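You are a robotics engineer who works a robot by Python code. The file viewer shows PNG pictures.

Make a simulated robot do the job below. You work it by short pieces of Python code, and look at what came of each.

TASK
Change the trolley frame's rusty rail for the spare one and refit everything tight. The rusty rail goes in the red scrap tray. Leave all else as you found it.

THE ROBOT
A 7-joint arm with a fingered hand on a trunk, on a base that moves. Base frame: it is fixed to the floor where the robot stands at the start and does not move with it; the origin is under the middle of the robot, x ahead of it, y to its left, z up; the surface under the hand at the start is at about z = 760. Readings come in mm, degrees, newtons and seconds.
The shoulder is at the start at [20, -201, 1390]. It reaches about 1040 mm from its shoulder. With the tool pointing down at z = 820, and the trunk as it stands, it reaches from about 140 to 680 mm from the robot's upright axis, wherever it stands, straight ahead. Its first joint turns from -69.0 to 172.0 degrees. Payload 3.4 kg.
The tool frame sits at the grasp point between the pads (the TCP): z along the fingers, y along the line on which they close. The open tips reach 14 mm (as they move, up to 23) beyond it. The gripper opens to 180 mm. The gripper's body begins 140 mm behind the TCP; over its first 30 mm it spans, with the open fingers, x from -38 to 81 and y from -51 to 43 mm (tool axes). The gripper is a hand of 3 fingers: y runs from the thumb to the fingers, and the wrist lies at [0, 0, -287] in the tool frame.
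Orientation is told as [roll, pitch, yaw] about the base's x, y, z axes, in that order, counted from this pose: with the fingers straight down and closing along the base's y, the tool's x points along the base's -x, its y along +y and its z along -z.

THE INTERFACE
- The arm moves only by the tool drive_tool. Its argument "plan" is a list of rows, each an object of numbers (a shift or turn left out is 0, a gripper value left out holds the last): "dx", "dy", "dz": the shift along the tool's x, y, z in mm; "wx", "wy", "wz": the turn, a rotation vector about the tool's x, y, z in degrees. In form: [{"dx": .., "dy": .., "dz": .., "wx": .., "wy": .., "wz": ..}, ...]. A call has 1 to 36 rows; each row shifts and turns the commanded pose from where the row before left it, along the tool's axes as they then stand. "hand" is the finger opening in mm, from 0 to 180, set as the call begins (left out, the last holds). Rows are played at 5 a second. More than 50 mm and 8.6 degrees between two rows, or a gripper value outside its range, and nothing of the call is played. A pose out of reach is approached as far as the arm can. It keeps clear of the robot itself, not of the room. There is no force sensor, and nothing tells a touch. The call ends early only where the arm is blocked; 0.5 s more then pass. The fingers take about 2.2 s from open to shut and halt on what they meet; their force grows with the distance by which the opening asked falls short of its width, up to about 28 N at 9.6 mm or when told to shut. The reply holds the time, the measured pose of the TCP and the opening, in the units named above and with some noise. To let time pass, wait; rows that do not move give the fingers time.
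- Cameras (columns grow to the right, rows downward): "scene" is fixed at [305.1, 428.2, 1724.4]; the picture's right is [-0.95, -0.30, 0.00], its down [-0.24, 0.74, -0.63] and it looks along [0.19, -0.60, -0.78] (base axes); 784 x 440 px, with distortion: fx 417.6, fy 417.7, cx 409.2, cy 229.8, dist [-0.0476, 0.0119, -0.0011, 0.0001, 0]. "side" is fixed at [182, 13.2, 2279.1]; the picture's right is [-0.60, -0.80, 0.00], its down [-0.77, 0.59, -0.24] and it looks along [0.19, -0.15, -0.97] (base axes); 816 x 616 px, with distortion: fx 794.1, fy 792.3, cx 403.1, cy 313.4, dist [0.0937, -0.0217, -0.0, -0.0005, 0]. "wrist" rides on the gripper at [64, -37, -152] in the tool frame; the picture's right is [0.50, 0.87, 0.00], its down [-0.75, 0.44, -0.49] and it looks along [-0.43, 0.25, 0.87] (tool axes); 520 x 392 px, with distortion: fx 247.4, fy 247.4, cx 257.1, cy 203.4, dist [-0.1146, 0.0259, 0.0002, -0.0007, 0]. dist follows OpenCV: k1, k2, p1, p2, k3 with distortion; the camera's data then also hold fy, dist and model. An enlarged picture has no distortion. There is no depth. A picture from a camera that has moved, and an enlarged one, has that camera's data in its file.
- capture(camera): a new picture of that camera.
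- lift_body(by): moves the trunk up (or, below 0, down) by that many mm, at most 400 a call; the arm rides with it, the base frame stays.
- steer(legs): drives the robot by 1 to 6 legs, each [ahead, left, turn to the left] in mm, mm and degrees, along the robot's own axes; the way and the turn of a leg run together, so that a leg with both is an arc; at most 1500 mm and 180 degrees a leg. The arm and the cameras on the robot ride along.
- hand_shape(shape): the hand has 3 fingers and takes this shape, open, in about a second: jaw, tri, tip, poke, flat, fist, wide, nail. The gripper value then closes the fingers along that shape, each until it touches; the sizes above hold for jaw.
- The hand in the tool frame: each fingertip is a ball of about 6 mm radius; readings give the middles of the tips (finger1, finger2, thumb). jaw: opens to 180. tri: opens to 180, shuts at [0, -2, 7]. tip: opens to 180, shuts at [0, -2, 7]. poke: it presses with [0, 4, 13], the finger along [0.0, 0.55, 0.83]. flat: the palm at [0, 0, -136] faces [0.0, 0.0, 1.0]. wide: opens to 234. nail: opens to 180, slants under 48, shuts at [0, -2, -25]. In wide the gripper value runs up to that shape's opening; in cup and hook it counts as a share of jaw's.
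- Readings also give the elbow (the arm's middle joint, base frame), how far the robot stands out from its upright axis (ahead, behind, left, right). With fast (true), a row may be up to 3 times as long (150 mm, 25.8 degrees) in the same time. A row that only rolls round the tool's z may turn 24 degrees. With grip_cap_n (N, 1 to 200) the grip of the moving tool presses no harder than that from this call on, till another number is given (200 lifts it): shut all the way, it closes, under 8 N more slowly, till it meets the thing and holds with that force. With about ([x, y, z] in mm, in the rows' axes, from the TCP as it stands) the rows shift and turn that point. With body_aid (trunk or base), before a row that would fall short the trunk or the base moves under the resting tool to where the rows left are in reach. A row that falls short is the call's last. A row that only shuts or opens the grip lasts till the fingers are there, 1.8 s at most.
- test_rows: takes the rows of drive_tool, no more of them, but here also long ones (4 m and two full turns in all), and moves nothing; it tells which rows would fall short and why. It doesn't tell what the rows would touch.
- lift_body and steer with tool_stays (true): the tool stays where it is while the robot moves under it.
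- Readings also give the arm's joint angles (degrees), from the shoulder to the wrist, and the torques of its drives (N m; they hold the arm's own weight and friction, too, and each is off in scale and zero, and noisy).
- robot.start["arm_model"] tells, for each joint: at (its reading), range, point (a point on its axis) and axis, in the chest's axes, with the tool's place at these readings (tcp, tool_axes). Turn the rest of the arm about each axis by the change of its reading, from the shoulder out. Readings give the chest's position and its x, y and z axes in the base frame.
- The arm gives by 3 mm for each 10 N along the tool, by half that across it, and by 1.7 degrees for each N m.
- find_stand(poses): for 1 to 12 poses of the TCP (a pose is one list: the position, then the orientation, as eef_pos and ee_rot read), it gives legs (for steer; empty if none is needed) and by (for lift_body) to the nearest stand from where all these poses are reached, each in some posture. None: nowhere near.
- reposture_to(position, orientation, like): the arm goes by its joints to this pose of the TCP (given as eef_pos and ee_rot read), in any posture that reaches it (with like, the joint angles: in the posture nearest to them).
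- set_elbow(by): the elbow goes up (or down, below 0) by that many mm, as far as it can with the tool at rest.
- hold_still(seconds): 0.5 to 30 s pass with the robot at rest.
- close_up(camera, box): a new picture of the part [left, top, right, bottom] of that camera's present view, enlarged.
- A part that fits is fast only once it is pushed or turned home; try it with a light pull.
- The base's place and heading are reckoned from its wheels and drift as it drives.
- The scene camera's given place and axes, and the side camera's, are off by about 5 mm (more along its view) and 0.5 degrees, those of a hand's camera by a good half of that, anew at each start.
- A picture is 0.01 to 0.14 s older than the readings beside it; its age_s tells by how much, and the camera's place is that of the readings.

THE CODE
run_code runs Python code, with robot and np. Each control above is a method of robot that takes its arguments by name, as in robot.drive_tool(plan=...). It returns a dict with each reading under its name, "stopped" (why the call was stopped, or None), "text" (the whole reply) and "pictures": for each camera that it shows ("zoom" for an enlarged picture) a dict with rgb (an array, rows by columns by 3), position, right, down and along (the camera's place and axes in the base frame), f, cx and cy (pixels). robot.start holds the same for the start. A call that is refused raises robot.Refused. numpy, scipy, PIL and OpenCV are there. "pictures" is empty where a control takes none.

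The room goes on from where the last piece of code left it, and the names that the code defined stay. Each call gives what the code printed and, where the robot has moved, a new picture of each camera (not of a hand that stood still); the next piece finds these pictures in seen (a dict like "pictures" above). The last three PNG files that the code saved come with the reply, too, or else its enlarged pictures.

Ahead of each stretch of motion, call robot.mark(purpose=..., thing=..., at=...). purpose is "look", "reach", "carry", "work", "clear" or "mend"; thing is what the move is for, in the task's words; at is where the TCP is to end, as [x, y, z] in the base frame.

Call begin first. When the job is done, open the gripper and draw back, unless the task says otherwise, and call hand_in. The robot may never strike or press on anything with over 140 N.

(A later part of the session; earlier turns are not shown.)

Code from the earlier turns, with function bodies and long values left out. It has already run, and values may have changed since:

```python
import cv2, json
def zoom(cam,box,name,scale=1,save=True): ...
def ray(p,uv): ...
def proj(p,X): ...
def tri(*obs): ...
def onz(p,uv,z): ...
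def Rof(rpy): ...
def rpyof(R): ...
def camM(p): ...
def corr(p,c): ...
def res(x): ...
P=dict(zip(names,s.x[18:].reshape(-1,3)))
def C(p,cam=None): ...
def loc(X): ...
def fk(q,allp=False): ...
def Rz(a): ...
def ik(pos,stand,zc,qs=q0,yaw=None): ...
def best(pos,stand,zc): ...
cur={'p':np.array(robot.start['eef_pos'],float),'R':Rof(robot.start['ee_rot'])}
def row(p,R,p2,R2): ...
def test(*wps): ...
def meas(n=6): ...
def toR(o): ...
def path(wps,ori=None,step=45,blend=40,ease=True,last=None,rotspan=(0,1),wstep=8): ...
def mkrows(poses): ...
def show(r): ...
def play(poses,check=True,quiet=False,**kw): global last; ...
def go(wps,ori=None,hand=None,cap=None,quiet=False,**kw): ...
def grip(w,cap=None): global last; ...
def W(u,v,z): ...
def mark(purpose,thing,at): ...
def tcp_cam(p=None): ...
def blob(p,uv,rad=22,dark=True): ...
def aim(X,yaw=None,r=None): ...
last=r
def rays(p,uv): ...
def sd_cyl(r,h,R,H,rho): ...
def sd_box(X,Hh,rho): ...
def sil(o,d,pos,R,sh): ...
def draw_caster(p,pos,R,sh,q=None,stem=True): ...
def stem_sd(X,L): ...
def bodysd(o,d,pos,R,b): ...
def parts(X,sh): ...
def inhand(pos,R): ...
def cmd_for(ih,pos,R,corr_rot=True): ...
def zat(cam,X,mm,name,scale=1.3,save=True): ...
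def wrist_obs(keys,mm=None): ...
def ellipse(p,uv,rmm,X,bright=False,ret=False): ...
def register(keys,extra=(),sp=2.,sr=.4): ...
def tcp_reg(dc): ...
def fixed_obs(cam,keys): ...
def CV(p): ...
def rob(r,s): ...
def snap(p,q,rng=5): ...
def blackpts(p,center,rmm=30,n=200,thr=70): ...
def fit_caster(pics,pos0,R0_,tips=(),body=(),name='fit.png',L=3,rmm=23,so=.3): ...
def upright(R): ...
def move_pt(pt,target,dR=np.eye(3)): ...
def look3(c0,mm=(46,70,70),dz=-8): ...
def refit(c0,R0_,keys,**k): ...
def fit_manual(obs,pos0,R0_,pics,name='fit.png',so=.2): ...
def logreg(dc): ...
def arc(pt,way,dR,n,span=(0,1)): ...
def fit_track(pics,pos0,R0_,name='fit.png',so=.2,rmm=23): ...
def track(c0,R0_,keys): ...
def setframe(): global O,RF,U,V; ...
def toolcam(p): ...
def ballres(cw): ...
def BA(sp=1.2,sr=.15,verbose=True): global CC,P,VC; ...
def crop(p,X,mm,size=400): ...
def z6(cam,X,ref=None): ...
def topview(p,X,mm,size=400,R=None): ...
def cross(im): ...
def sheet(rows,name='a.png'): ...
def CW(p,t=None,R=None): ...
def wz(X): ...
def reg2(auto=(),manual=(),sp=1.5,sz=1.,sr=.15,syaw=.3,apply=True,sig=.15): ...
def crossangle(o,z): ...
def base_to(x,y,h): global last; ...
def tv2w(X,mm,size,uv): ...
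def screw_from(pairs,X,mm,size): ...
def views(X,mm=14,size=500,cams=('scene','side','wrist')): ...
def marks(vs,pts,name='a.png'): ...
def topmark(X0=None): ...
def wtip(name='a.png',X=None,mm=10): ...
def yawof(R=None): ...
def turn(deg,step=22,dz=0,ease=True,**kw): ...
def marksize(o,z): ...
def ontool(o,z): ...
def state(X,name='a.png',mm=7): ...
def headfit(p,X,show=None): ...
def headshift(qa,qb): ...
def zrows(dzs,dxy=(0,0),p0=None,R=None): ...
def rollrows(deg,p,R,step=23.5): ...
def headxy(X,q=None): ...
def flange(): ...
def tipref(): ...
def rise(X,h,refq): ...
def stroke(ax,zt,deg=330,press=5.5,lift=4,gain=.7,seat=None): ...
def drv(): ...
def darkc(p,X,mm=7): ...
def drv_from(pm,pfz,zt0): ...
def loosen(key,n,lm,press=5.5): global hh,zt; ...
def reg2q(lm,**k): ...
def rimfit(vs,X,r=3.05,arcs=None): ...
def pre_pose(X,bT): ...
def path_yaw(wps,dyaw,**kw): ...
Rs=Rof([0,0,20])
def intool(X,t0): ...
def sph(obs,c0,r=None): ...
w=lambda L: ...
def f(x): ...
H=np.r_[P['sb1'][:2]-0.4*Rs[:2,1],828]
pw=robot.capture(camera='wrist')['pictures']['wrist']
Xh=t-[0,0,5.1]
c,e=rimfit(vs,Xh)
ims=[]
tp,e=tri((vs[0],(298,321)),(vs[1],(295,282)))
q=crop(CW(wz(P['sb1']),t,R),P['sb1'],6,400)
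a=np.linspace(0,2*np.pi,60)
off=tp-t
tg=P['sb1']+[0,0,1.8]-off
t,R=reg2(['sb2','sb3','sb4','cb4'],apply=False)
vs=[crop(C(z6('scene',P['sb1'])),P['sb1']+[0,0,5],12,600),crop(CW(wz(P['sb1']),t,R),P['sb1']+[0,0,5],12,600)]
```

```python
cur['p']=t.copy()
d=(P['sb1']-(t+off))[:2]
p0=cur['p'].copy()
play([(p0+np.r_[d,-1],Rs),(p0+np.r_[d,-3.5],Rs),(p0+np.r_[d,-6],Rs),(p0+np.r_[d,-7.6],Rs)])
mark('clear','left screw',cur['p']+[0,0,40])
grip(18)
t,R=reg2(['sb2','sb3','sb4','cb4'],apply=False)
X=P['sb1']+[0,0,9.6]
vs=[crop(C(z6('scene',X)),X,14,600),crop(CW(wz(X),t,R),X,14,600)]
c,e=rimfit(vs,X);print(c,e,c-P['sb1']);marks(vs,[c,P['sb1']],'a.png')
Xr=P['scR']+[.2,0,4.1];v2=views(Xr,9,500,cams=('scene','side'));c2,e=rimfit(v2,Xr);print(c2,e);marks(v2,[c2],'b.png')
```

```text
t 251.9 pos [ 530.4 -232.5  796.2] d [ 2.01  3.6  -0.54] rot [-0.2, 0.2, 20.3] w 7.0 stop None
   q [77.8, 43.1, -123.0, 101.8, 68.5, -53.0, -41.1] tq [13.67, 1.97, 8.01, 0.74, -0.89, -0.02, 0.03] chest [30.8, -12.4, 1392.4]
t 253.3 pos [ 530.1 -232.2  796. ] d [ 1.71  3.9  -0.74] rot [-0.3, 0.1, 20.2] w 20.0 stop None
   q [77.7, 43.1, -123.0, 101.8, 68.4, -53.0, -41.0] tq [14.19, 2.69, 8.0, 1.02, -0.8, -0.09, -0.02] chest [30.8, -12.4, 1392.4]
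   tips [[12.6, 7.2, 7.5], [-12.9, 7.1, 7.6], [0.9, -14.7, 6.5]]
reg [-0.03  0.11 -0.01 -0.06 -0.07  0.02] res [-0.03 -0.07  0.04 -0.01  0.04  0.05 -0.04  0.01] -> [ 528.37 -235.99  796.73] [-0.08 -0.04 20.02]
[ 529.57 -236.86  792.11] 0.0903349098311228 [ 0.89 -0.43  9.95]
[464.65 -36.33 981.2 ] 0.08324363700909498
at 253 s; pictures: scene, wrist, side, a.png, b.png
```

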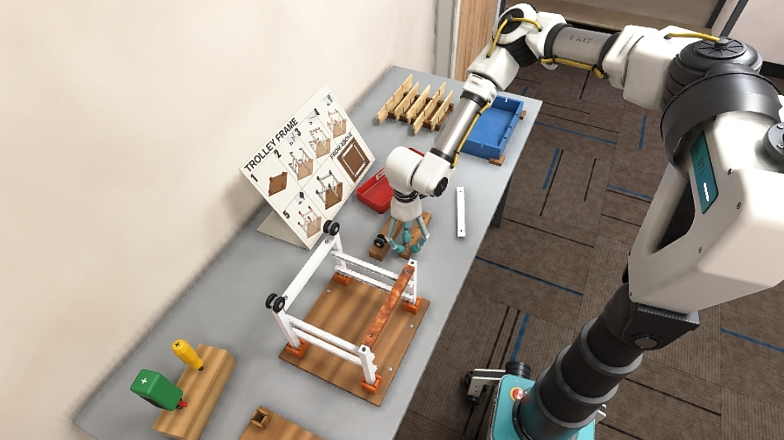

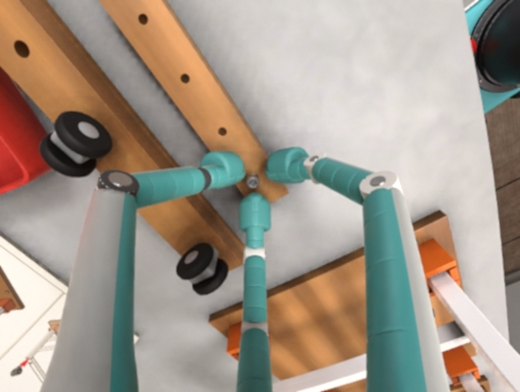

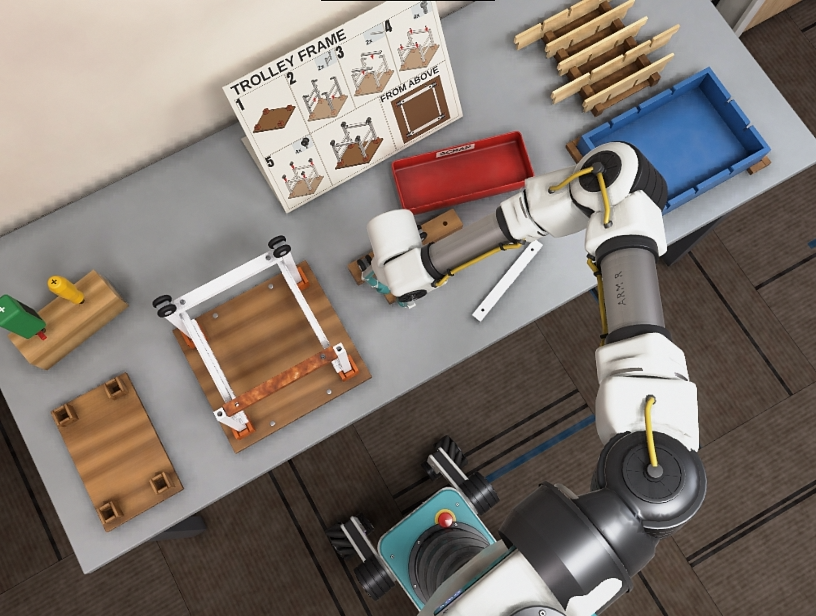

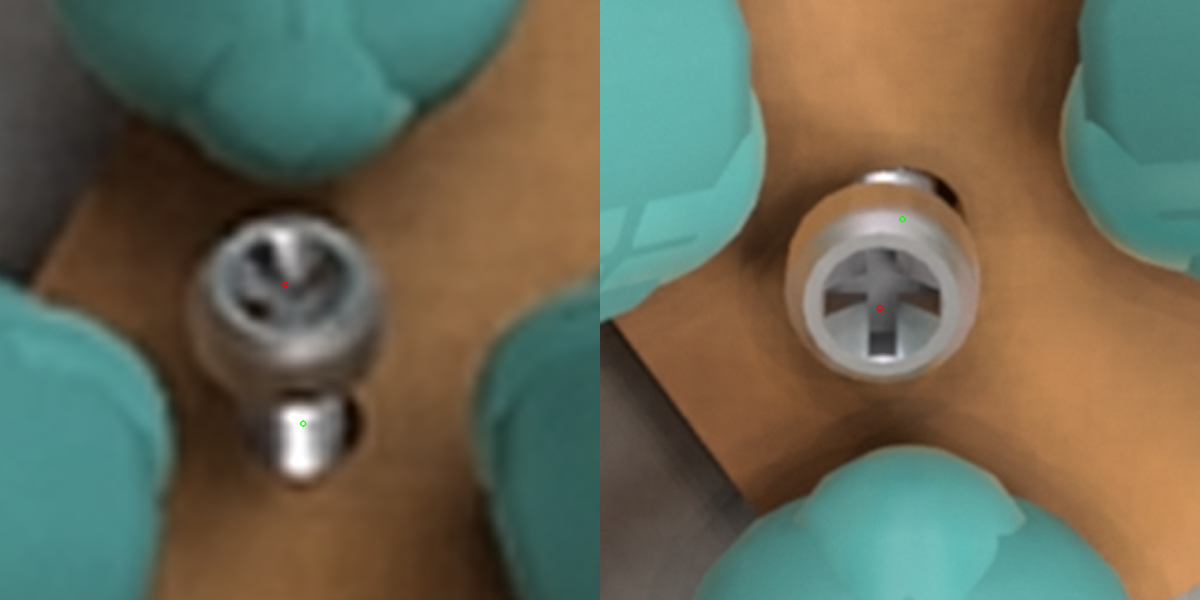

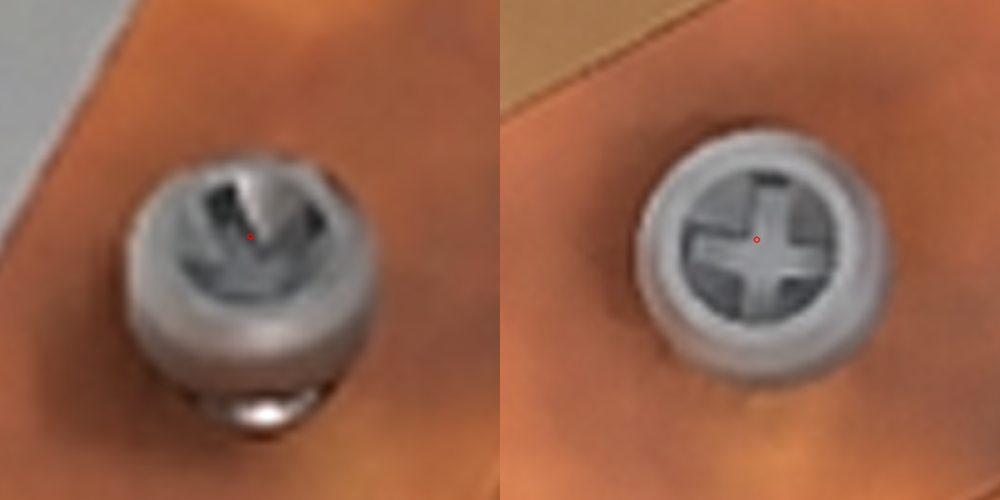

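```python
P['pkL']=c.copy();scR_loose=c2.copy();cur['p']=t.copy()
tg=np.r_[scR_loose[:2]-0.3*Rs[:2,1],984.8]
mark('reach','right screw of the rusty rail',tg)
go([[528,-236,900],[510,-190,1020],np.r_[tg[:2],1020],tg+[0,0,2.2]],Rs,step=45,blend=[50,60,22])
pw=robot.capture(camera='wrist')['pictures']['wrist']
q=CW(pw)
for k in ['sb2','sb3','sb4','cb2','cb4','sp1','sp2','bolt1','bolt2','postR']: print(k,proj(q,P[k]))
t,R=reg2(['postR','bolt2','sp1','sp2'],apply=False)
vs=[crop(C(z6('scene',scR_loose)),scR_loose,16,600),crop(CW(wz(scR_loose),t,R),scR_loose,16,600)]
c,e=rimfit(vs,scR_loose);print(c,e);marks(vs,[scR_loose,c],'a.png')
```

```text
t 256.2 pos [465.  -34.1 986.2] d [ 0.24  2.51 -0.8 ] rot [-0.3, 0.1, 20.2] w 20.0 stop None
   q [93.6, 29.8, -113.4, 124.3, 79.9, -71.0, -14.3] tq [14.19, 0.75, 8.95, 0.57, -1.0, -0.01, -0.03] chest [32.5, -9.0, 1390.2]
sb2 [95.78 11.84]
sb3 [ 71.03 -20.74]
sb4 [ 39.75 -61.47]
cb2 [62.7  54.76]
cb4 [-34.54 -54.87]
sp1 [ 103.51 -168.63]
sp2 [ -656.41 -1254.69]
bolt1 [275.   128.32]
bolt2 [155.   205.31]
postR [232.63 144.1 ]
skip sp1
skip sp2
reg [-1.2  -1.48 -0.28 -0.    0.   -0.02] res [-0.   -0.02  2.02 -1.89] -> [463.56 -38.09 986.72] [ 0.    0.   19.98]
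[464.74 -36.08 981.17] 0.0745603322494266
at 256 s; pictures: scene, wrist, side, a.png
```

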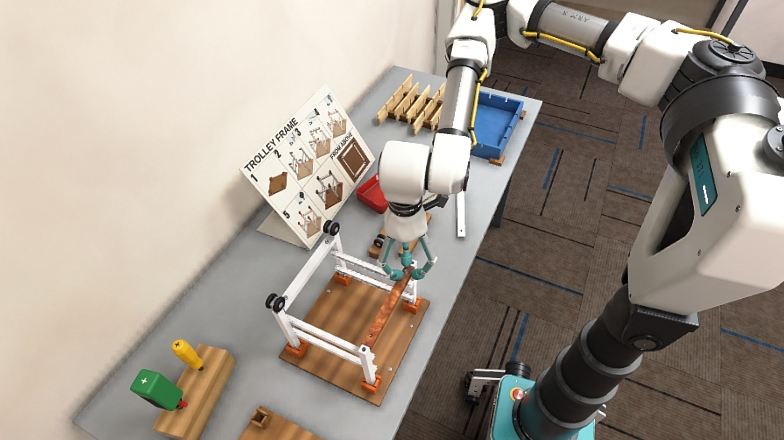

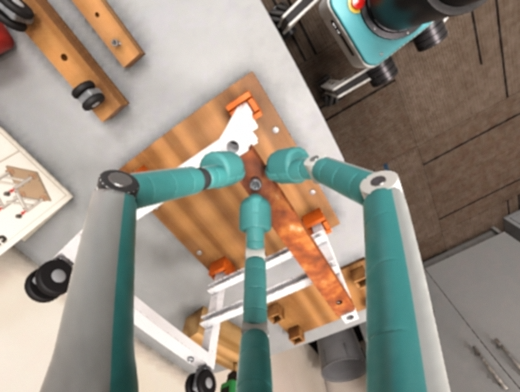

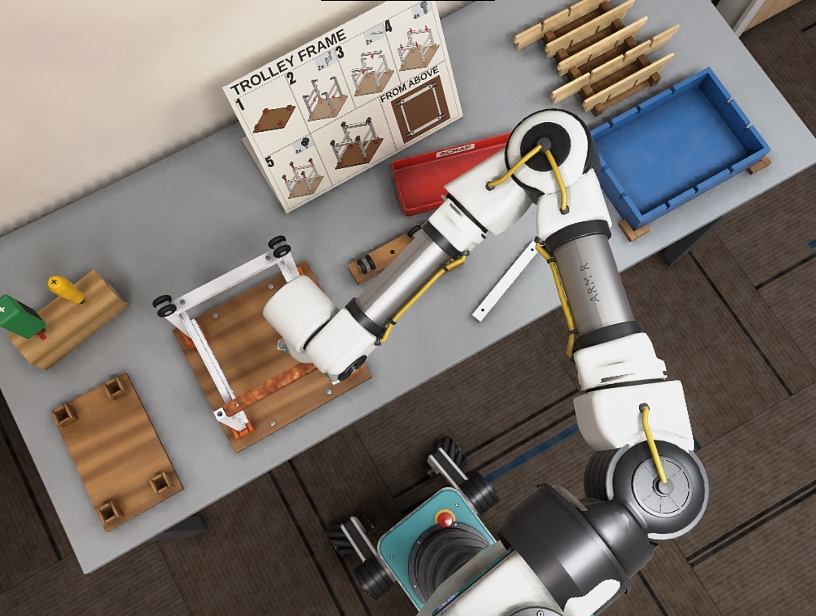

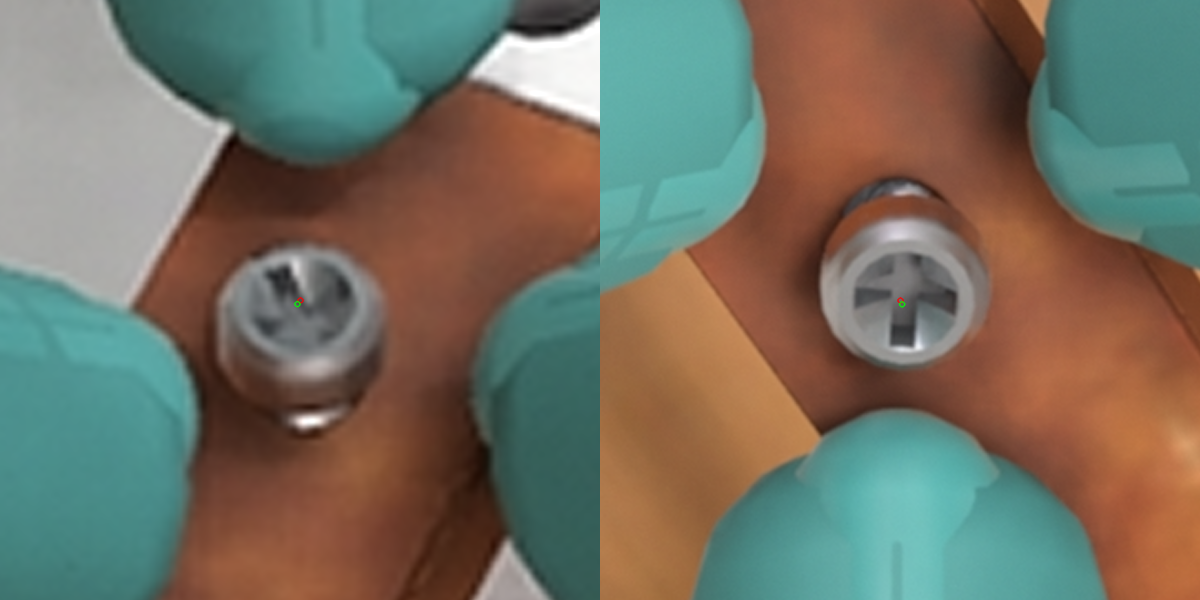

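```python
LS=['postR','bolt1','bolt3','cb2','postL']
t,R=reg2(LS,apply=False)
vs=[crop(C(z6('scene',scR_loose)),scR_loose,16,600),crop(CW(wz(scR_loose),t,R),scR_loose,16,600)]
c,e=rimfit(vs,scR_loose);print(c,e)
assert np.linalg.norm(c-scR_loose)<.9 and np.linalg.norm(t-cur['p'])<2.6
cur['p']=t.copy()
tg=np.r_[c[:2]-0.3*Rs[:2,1],984.7]
go([tg],Rs,step=5)
grip(5.0,cap=4)
t,R=reg2(LS,apply=False)
vs=[crop(C(z6('scene',scR_loose)),scR_loose,16,600),crop(CW(wz(scR_loose),t,R),scR_loose,16,600)]
c,e=rimfit(vs,scR_loose);print(c,e,intool(c,t));marks(vs,[scR_loose,c],'a.png')
```

```text
bad postR 1.34
reg [-0.89 -0.85 -1.16 -0.4   0.01 -0.16] res [ 0.11  0.04  0.17  0.16 -0.1   0.   -0.12 -0.23] -> [463.86 -37.46 985.84] [-0.37  0.15 19.84]
[464.66 -35.84 981.55] 0.06860620989625055
t 256.8 pos [465.8 -32.2 986.4] d [1.03 3.92 1.7 ] rot [-0.3, 0.1, 20.2] w 17.4 stop None
   q [93.5, 29.5, -113.3, 124.0, 80.0, -71.0, -14.3] tq [13.66, -0.86, 8.57, -0.24, -0.7, 0.16, 0.02] chest [32.0, -9.3, 1390.2]
t 257.7 pos [466.1 -31.8 985.9] d [1.33 4.32 1.2 ] rot [-0.3, 0.1, 20.3] w 7.1 stop None
   q [93.5, 29.4, -113.3, 123.9, 80.0, -71.0, -14.3] tq [13.61, 0.53, 8.41, 0.44, -0.49, 0.09, -0.06] chest [32.2, -9.3, 1390.2]
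   tips [[8.2, 4.6, 7.1], [-7.2, 4.4, 6.9], [0.0, -7.9, 6.9]]
reg [ 0.25  0.45  0.78 -0.29 -0.09 -0.11] res [-0.06 -0.03  0.23  0.15  0.18  0.16 -0.13  0.   -0.11 -0.28] -> [465.01 -35.67 985.48] [-0.3   0.01 19.89]
[464.5  -35.53 981.16] 0.05658699707736381 [0.43 0.31 4.32]
at 258 s; pictures: scene, wrist, side, a.png
```

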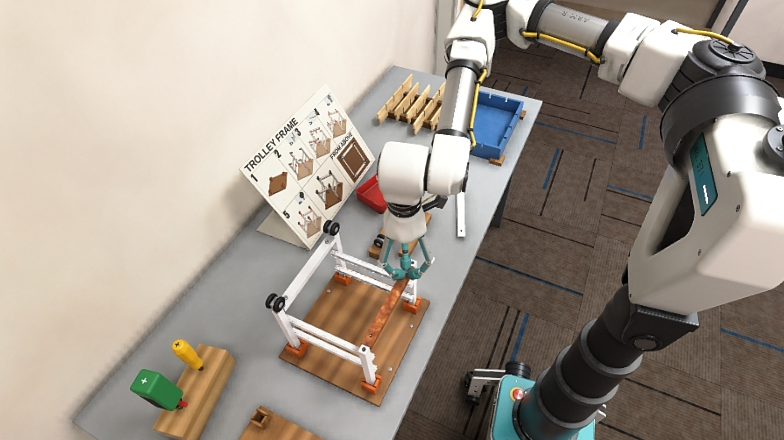

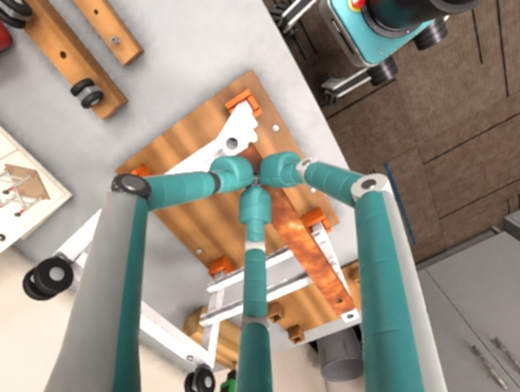

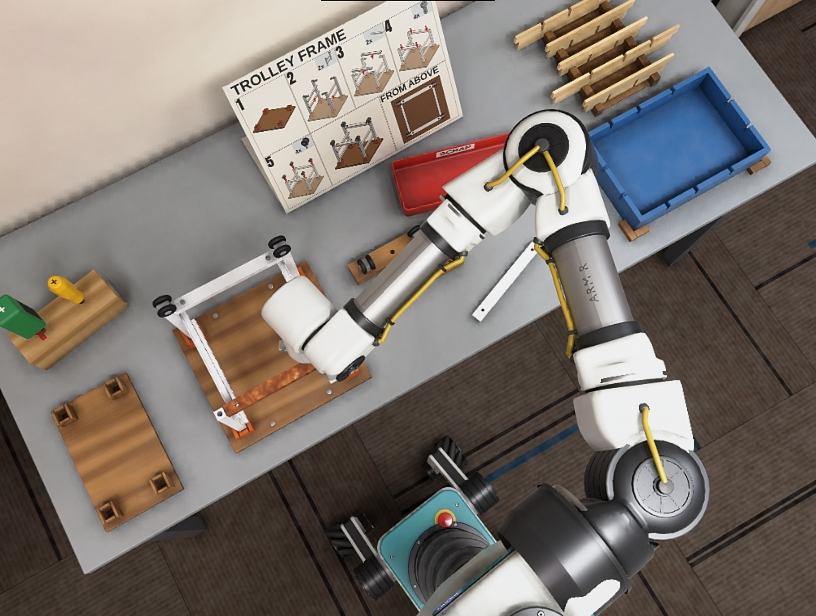

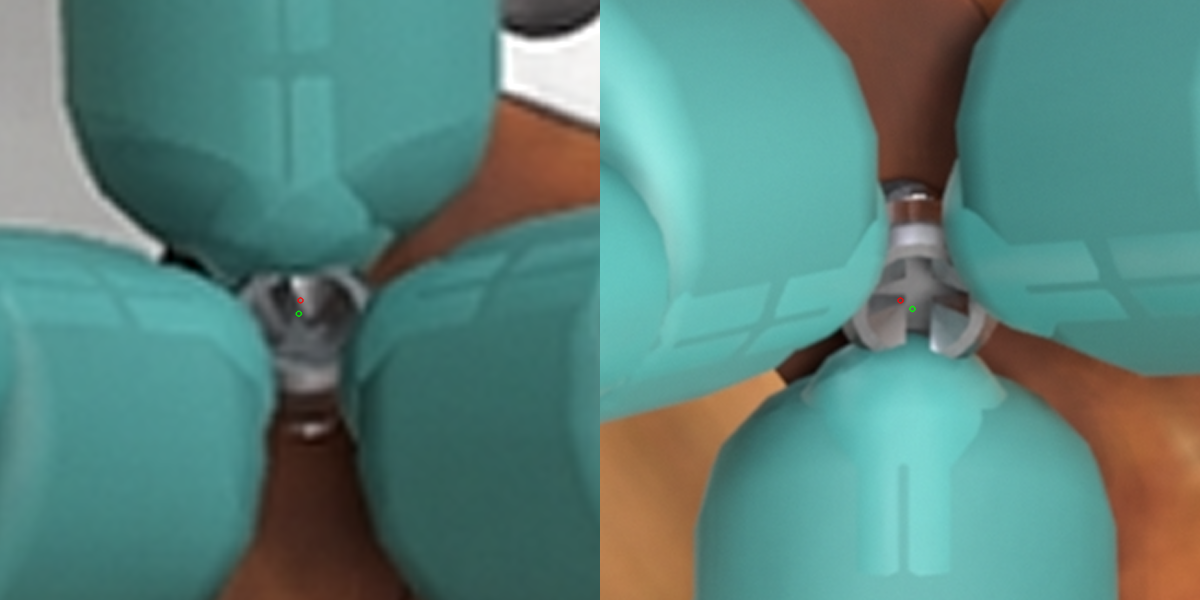

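```python
mark('carry','right screw of the rusty rail',P['sb3']+[0,0,14])
play(zrows([2,6,12,20,28,35]))
t,R=reg2(LS,apply=False)
Xh=t-[0,0,5]
vs=[crop(C(z6('scene',Xh)),Xh-[0,0,5],20,600),crop(CW(wz(Xh),t,R),Xh-[0,0,5],20,600)]
c,e=rimfit(vs,Xh);print(c,e,intool(c,t));marks(vs,[c,t+Rs@[-.16,-.41,20.3]],'b.png')
assert e<.1 and abs(intool(c,t)[2]-5)<1.2
cur['p']=t.copy()
H=np.r_[P['sb3'][:2],826]
go([[485,-150,1015],[H[0],H[1],920],H],Rs,step=40,blend=70)
t,R=reg2(['sb3','sb4','cb4'],apply=False)
Xh=t-[0,0,5.1]
vs=[crop(C(z6('scene',Xh)),Xh-[0,0,12],22,600),crop(CW(wz(Xh),t,R),Xh-[0,0,12],22,600)]
c,e=rimfit(vs,Xh);print(c,e,intool(c,t))
marks(vs,[c,t+Rs@[-.16,-.41,20.3],P['sb3']],'a.png')
```

```text
t 259.4 pos [ 466.4  -32.5 1019. ] d [ 1.63  3.62 -0.7 ] rot [-0.3, 0.1, 20.3] w 6.5 stop None
   q [96.8, 30.1, -111.2, 125.4, 84.2, -72.6, -14.8] tq [14.88, -0.05, 9.65, -0.46, -0.84, -0.2, -0.06] chest [31.3, -9.4, 1391.2]
bad bolt3 2.43
reg [ 0.19 -0.04 -0.44 -0.27 -0.07 -0.1 ] res [-0.04  0.01  0.19  0.14 -0.07 -0.01 -0.03 -0.14] -> [ 464.96  -36.16 1019.26] [-0.28  0.03 19.9 ]
[ 465.15  -36.63 1014.05] 0.10622007829847657 [-0.02 -0.51  5.21]
Traceback (most recent call last):
  File "code116", line 7, in <module>
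    assert e<.1 and abs(intool(c,t)[2]-5)<1.2
           ^^^^^^^^^^^^^^^^^^^^^^^^^^^^^^^^^^
AssertionError
at 259 s; pictures: scene, wrist, side, b.png
```

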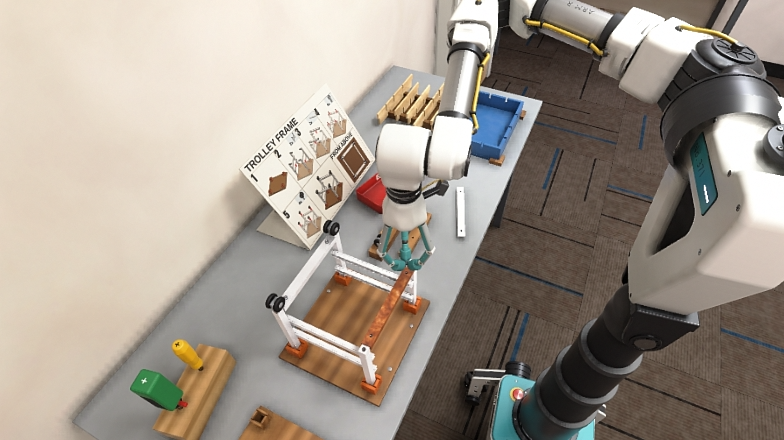

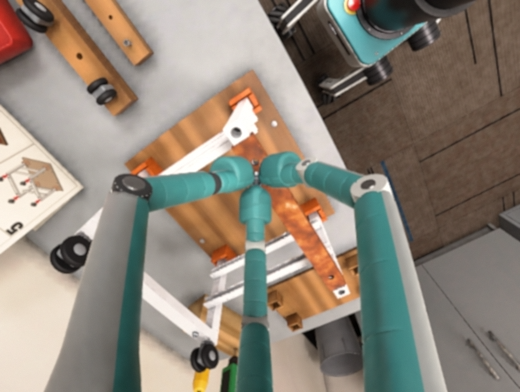

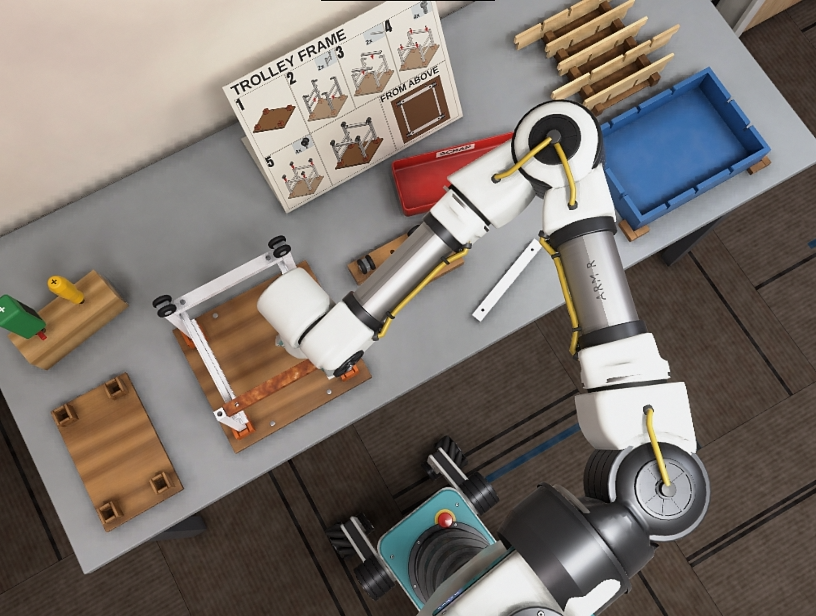

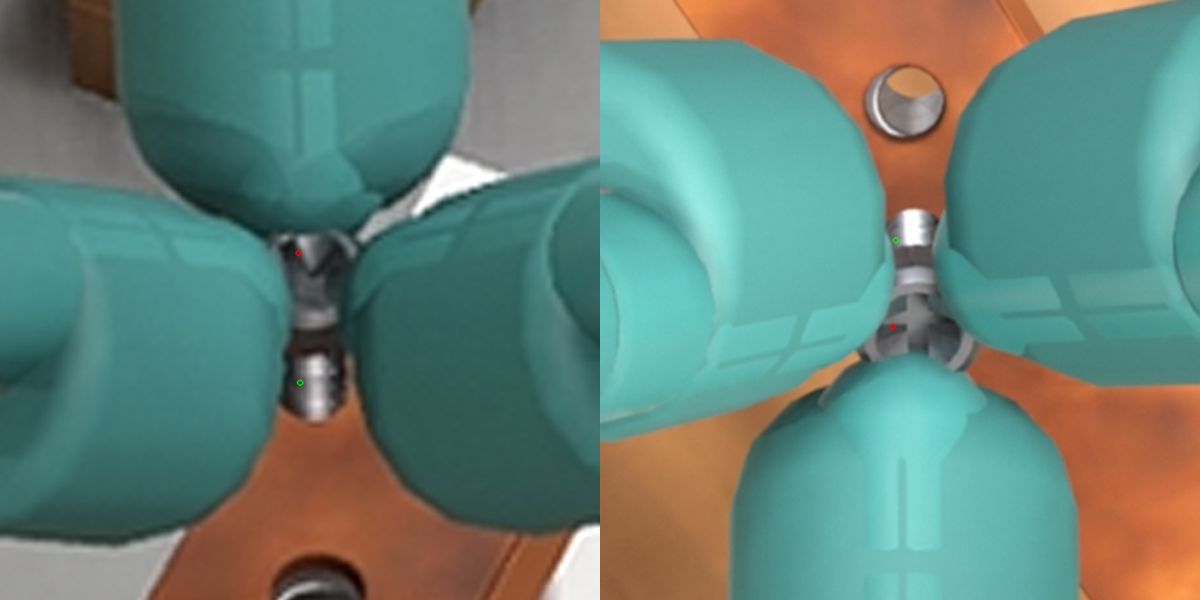

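```python
vs=[crop(C(z6('scene',Xh)),Xh-[0,0,3],11,700),crop(CW(wz(Xh),t,R),Xh-[0,0,3],11,700)]
sheet([[q['rgb'] for q in vs]],'a.png');print(last['fingertips'])
```

```text
[[8.2, 4.6, 7.1], [-7.2, 4.4, 6.9], [0.0, -7.9, 6.9]]
at 259 s; pictures: a.png
```

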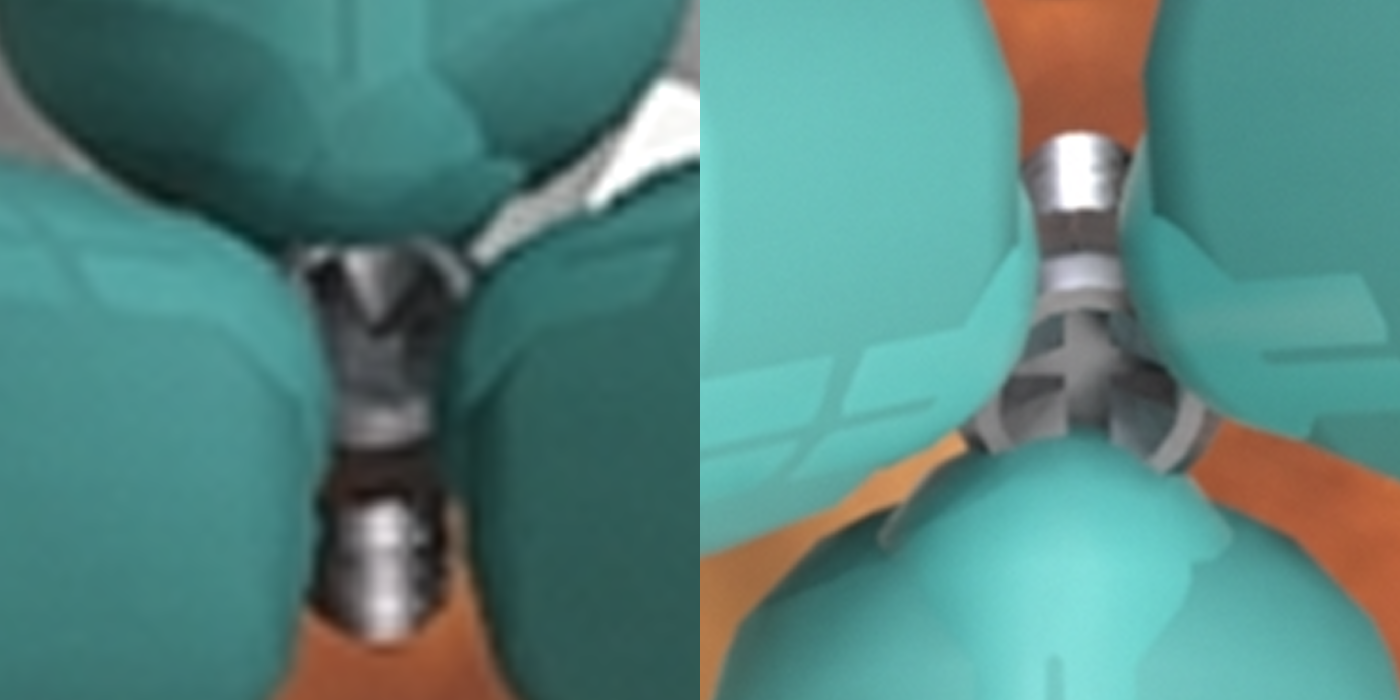

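```python
hd,e=tri((vs[0],(380,325)),(vs[1],(388,400)));print('head',intool(hd,t),e)
hd2,e=rimfit(vs,hd);print('rim',intool(hd2,t),e)
tp,e=tri((vs[0],(381,592)),(vs[1],(377,191)));print('tip',intool(tp,t),e)
w=lambda L:[(a-700,b) for a,b in L]
B={'f2':[(vs[0],[(270,262),(300,300),(322,350),(330,400),(328,440)]),(vs[1],w([(905,510),(950,470),(1000,447),(1065,433),(1130,445),(1180,478)]))],
   'f1':[(vs[0],[(475,290),(452,340),(443,400),(446,440)]),(vs[1],w([(1130,180),(1120,230),(1125,290),(1145,340),(1180,385)]))],
   'thumb':[(vs[0],[(310,240),(370,245),(430,238)]),(vs[1],w([(1026,200),(1035,240),(1033,290),(1020,340),(1000,385)]))]}
g0={'f1':[8,4.6,7],'f2':[-7.5,4.5,7],'thumb':[0,-8,7]}
for k,o in B.items():
    x6,e6=sph(o,t+Rs@g0[k],6);print(k,intool(x6[:3],t),round(e6,2),'radial',np.linalg.norm((x6[:3]-hd2)[:2]),'below head top',hd2[2]-x6[2])
```

```text
head [0.66 1.26 4.74] [0.29, 0.29]
rim [0.73 1.47 4.79] 0.08380927051277132
tip [ 0.64  0.62 20.66] [0.12, 0.12]
f2 [-6.66  4.22  4.43] 0.21 radial 7.888467847137431 below head top -0.36122243418844846
f1 [8.73 4.36 4.47] 0.27 radial 8.506280651923353 below head top -0.31969736314215424
thumb [ 0.96 -7.81  3.37] 0.1 radial 9.284076002641841 below head top -1.4178546801755374
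at 259 s; pictures: none, as the robot has not moved
```

```python
v3=[crop(C(z6('scene',Xh)),Xh+[0,0,2],22,800),crop(CW(wz(Xh),t,R),Xh+[0,0,2],22,800)]
ims=[]
for q in v3:
    im=q['rgb'].copy()
    for ball in ([0.96,-7.81,3.37],[8.73,4.36,4.47],[-6.66,4.22,4.43]):
        Xb=t+Rs@ball;cc=proj(q,Xb);rr=6*q['f']/np.linalg.norm(Xb-q['position']);cv2.circle(im,(int(cc[0]),int(cc[1])),int(rr),(255,0,0),1,cv2.LINE_AA)
    ims.append(im)
sheet([ims],'a.png')
```

```text
at 259 s; pictures: a.png
```

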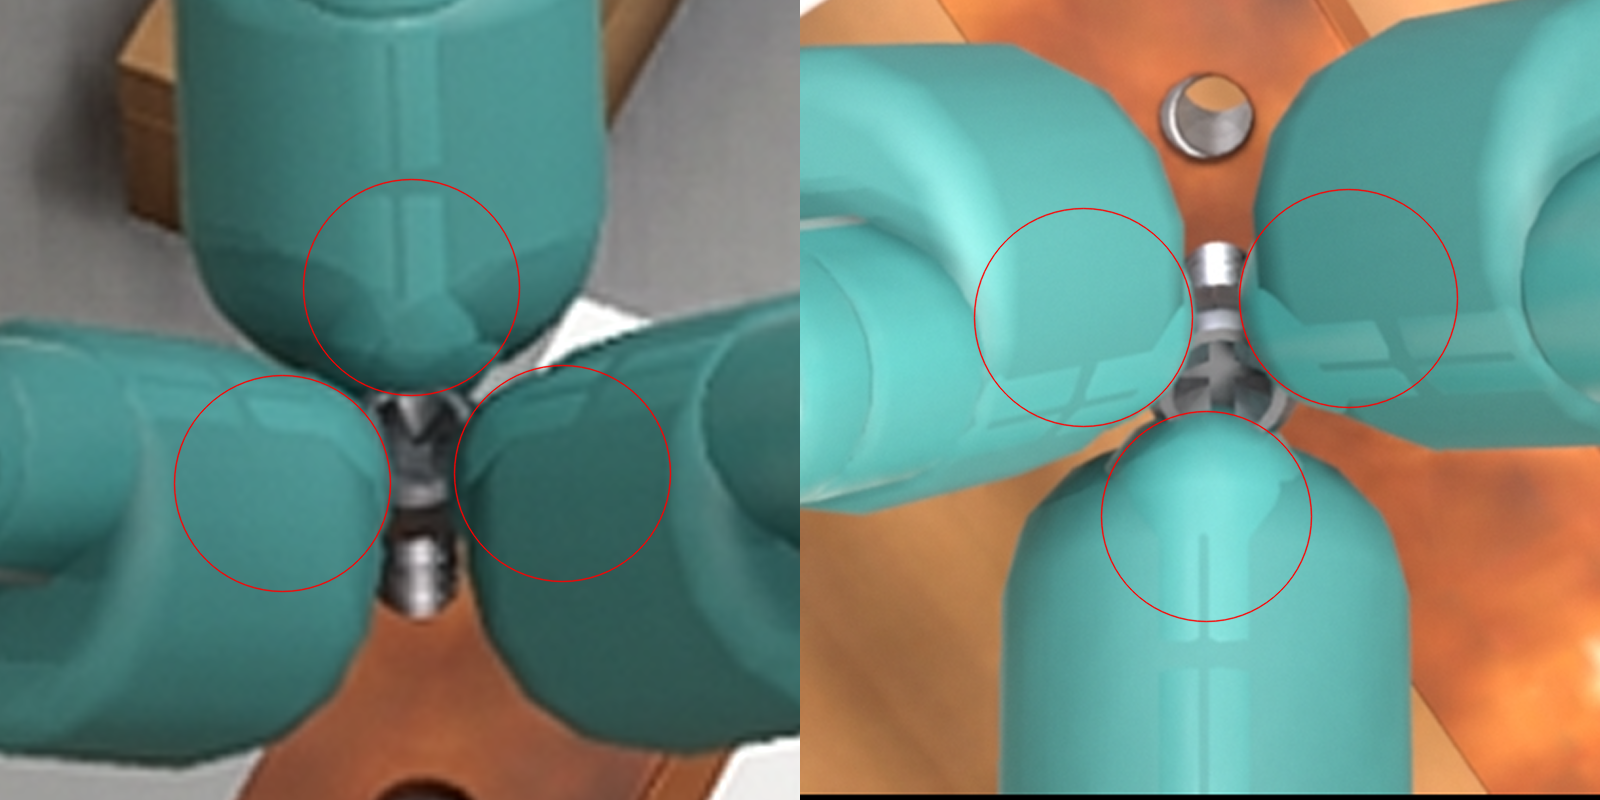

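```python
a,e=tri((v3[0],(396,180)),(v3[1],(277,385)));print('thumb cross',intool(a,t),e,'(open: z -6.06, ball 12.2 lower)')
a,e=tri((v3[0],(594,385)),(v3[1],(607,360)));print('f1 cross',intool(a,t),e)
a,e=tri((v3[0],(235,400)),(v3[1],(405,655)));print('f2 cross',intool(a,t),e)
```

```text
thumb cross [ 0.68 -8.06 -5.96] [0.48, 0.48] (open: z -6.06, ball 12.2 lower)
f1 cross [10.65  6.07 -6.03] [0.25, 0.25]
f2 cross [-9.23  5.8  -6.08] [0.16, 0.16]
at 259 s; pictures: none, as the robot has not moved
```

```python
cur['p']=t.copy();tipT=np.array([.6,.6,20.5])
H=np.r_[(P['sb3']-Rs@tipT)[:2],806]
go([[485,-150,1015],[H[0],H[1],920],H],Rs,step=40,blend=70)
t,R=reg2(['sb4','cb4'],apply=False)
tp=t+Rs@tipT
vs=[crop(C(z6('scene',P['sb3'])),P['sb3']+[0,0,5],12,600),crop(CW(wz(P['sb3']),t,R),P['sb3']+[0,0,5],12,600)]
marks(vs,[tp,P['sb3']],'a.png');print('tip',tp,tp-P['sb3'])
```

```text
t 262.6 pos [ 521.8 -310.7  807.9] d [2.82 5.42 1.9 ] rot [-0.1, 0.0, 20.3] w 4.7 stop None
   q [79.3, 52.0, -123.6, 102.9, 70.0, -51.6, -49.8] tq [12.61, 2.55, 7.95, 0.43, -0.89, 0.0, 0.01] chest [31.4, -11.8, 1391.7]
reg [ 0.88  1.76  1.19 -0.03 -0.03  0.03] res [ 0.05  0.   -0.04  0.02] -> [ 519.86 -314.35  807.19] [-0.04 -0.02 20.03]
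tip [ 519.09 -314.    786.69] [0.88 1.76 4.63]
at 263 s; pictures: scene, wrist, side, a.png
```

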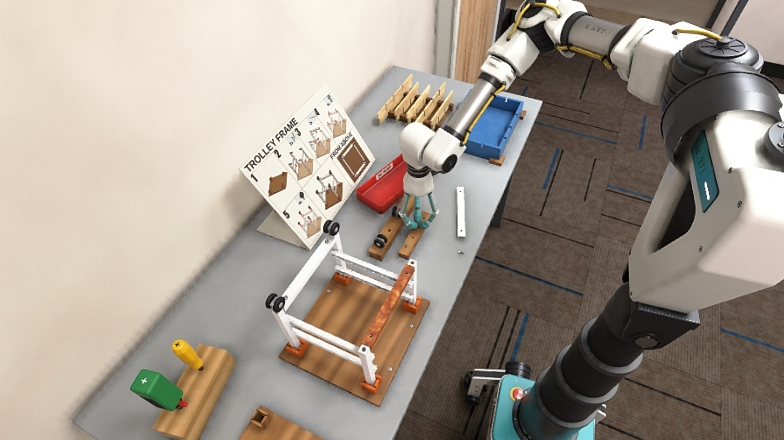

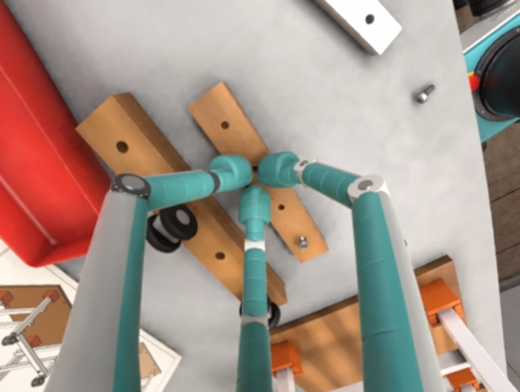

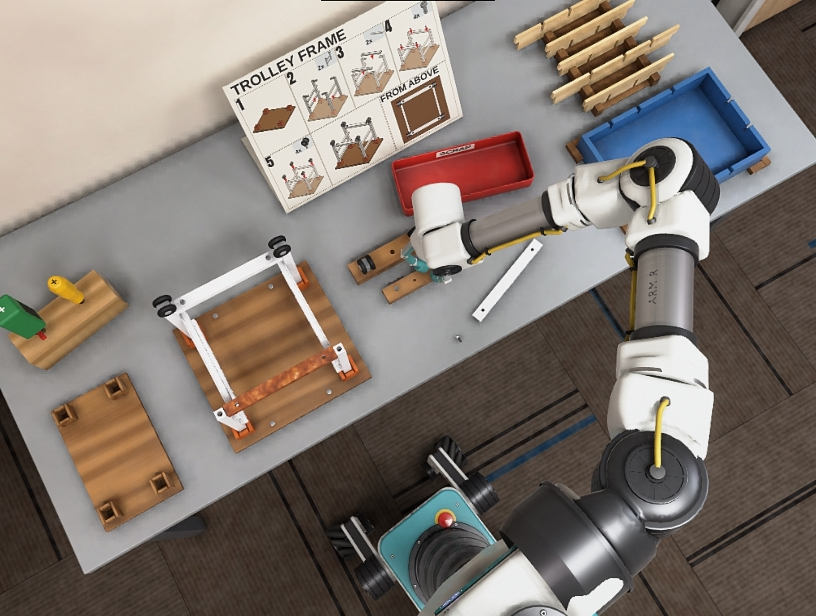

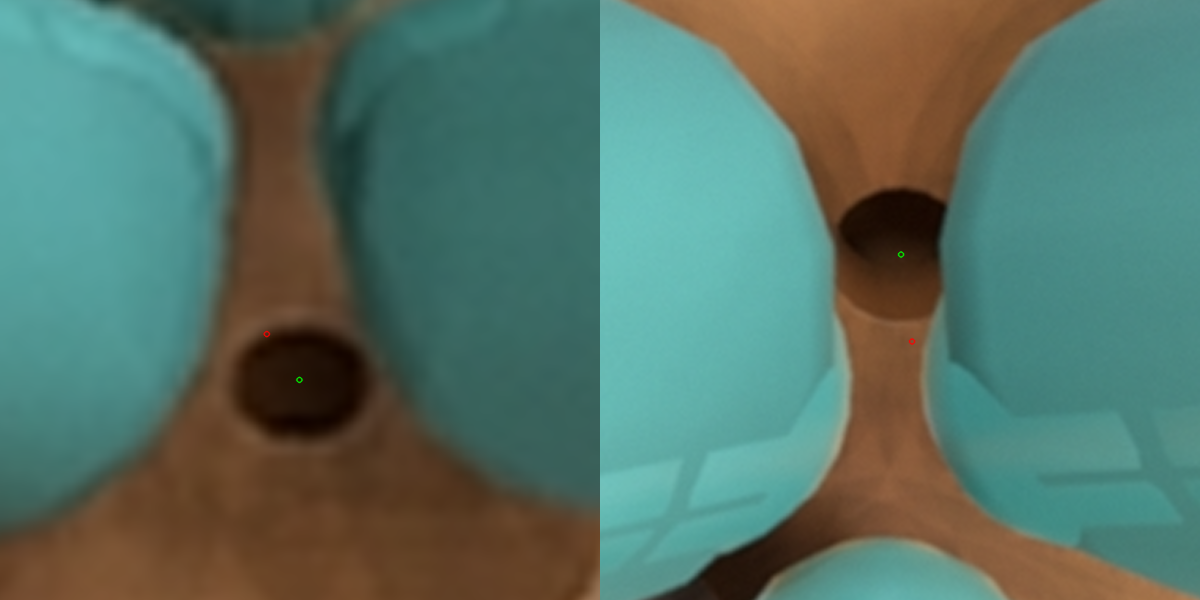

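```python
cur['p']=t.copy()
pw=seen['wrist']
X=onz(CW(pw),(425,94),766);print(X)
out=[]
for i in range(2):
    vs=[crop(C(z6('scene',X)),X,22,500),crop(C(z6('side',X)),X,22,500),crop(CW(wz(X)),X,22,500)]
    out.append([q['rgb'] for q in vs])
    import time;time.sleep(1.)
sheet(out,'a.png')
```

```text
[ 381.17 -275.78  766.  ]
at 263 s; pictures: a.png
```

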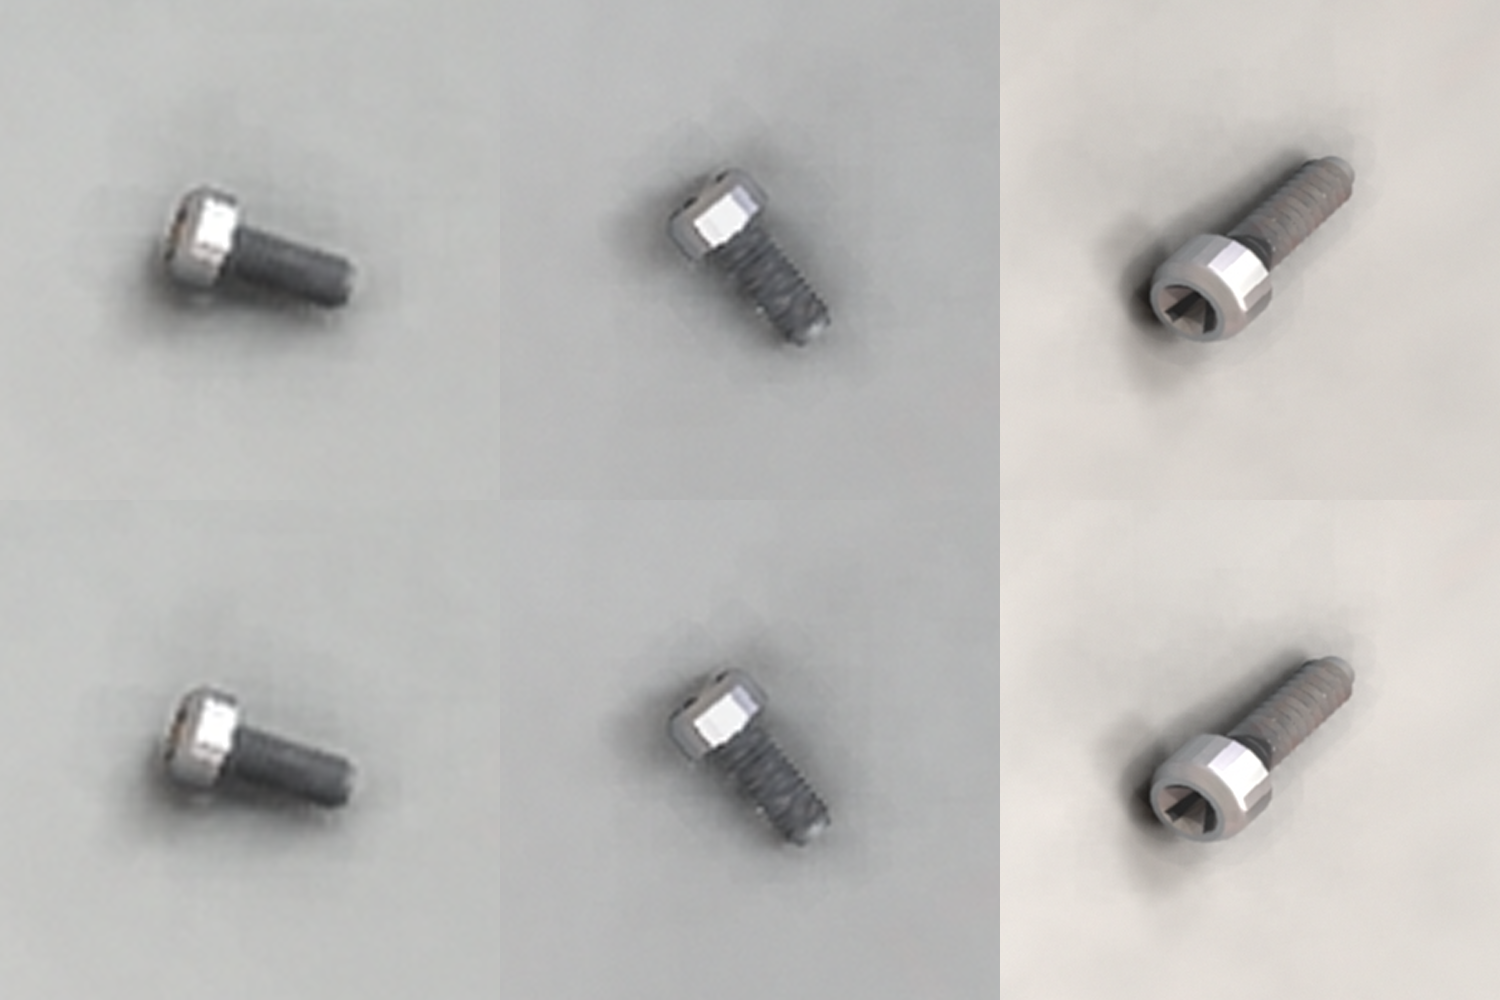

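```python
hd,e=tri((vs[0],(184,233)),(vs[1],(207,203)),(vs[2],(185,306)));print('head top',hd,e)
tp,e=tri((vs[0],(354,284)),(vs[1],(318,331)),(vs[2],(336,174)));print('tip',tp,e)
d=tp-hd;print(np.linalg.norm(d),np.degrees(np.arctan2(d[1],d[0])),np.degrees(np.arcsin(d[2]/np.linalg.norm(d))))
LY=dict(hd=hd,tp=tp)
Xh=t-[0,0,5]
v3=[crop(C(z6('scene',Xh)),Xh+[0,0,2],22,800),crop(CW(wz(Xh),t,R),Xh+[0,0,2],22,800)]
sheet([[q['rgb'] for q in v3]],'a.png')
v4=[crop(C(z6('scene',Xh+[0,0,20])),Xh+[0,0,25],85,800),crop(C(z6('side',Xh+[0,0,20])),Xh+[0,0,25],85,800)]
sheet([[q['rgb'] for q in v4]],'b.png');print(last['fingertips'])
```

```text
head top [ 387.1  -275.3   766.36] [0.19, 0.29, 0.36]
tip [ 372.04 -276.17  764.04] [0.32, 0.23, 0.31]
15.256503390801784 -176.6700204531699 -8.737217311953335
[[8.2, 4.0, 7.2], [-7.8, 3.9, 7.4], [0.3, -8.6, 7.6]]
at 263 s; pictures: a.png, b.png
```

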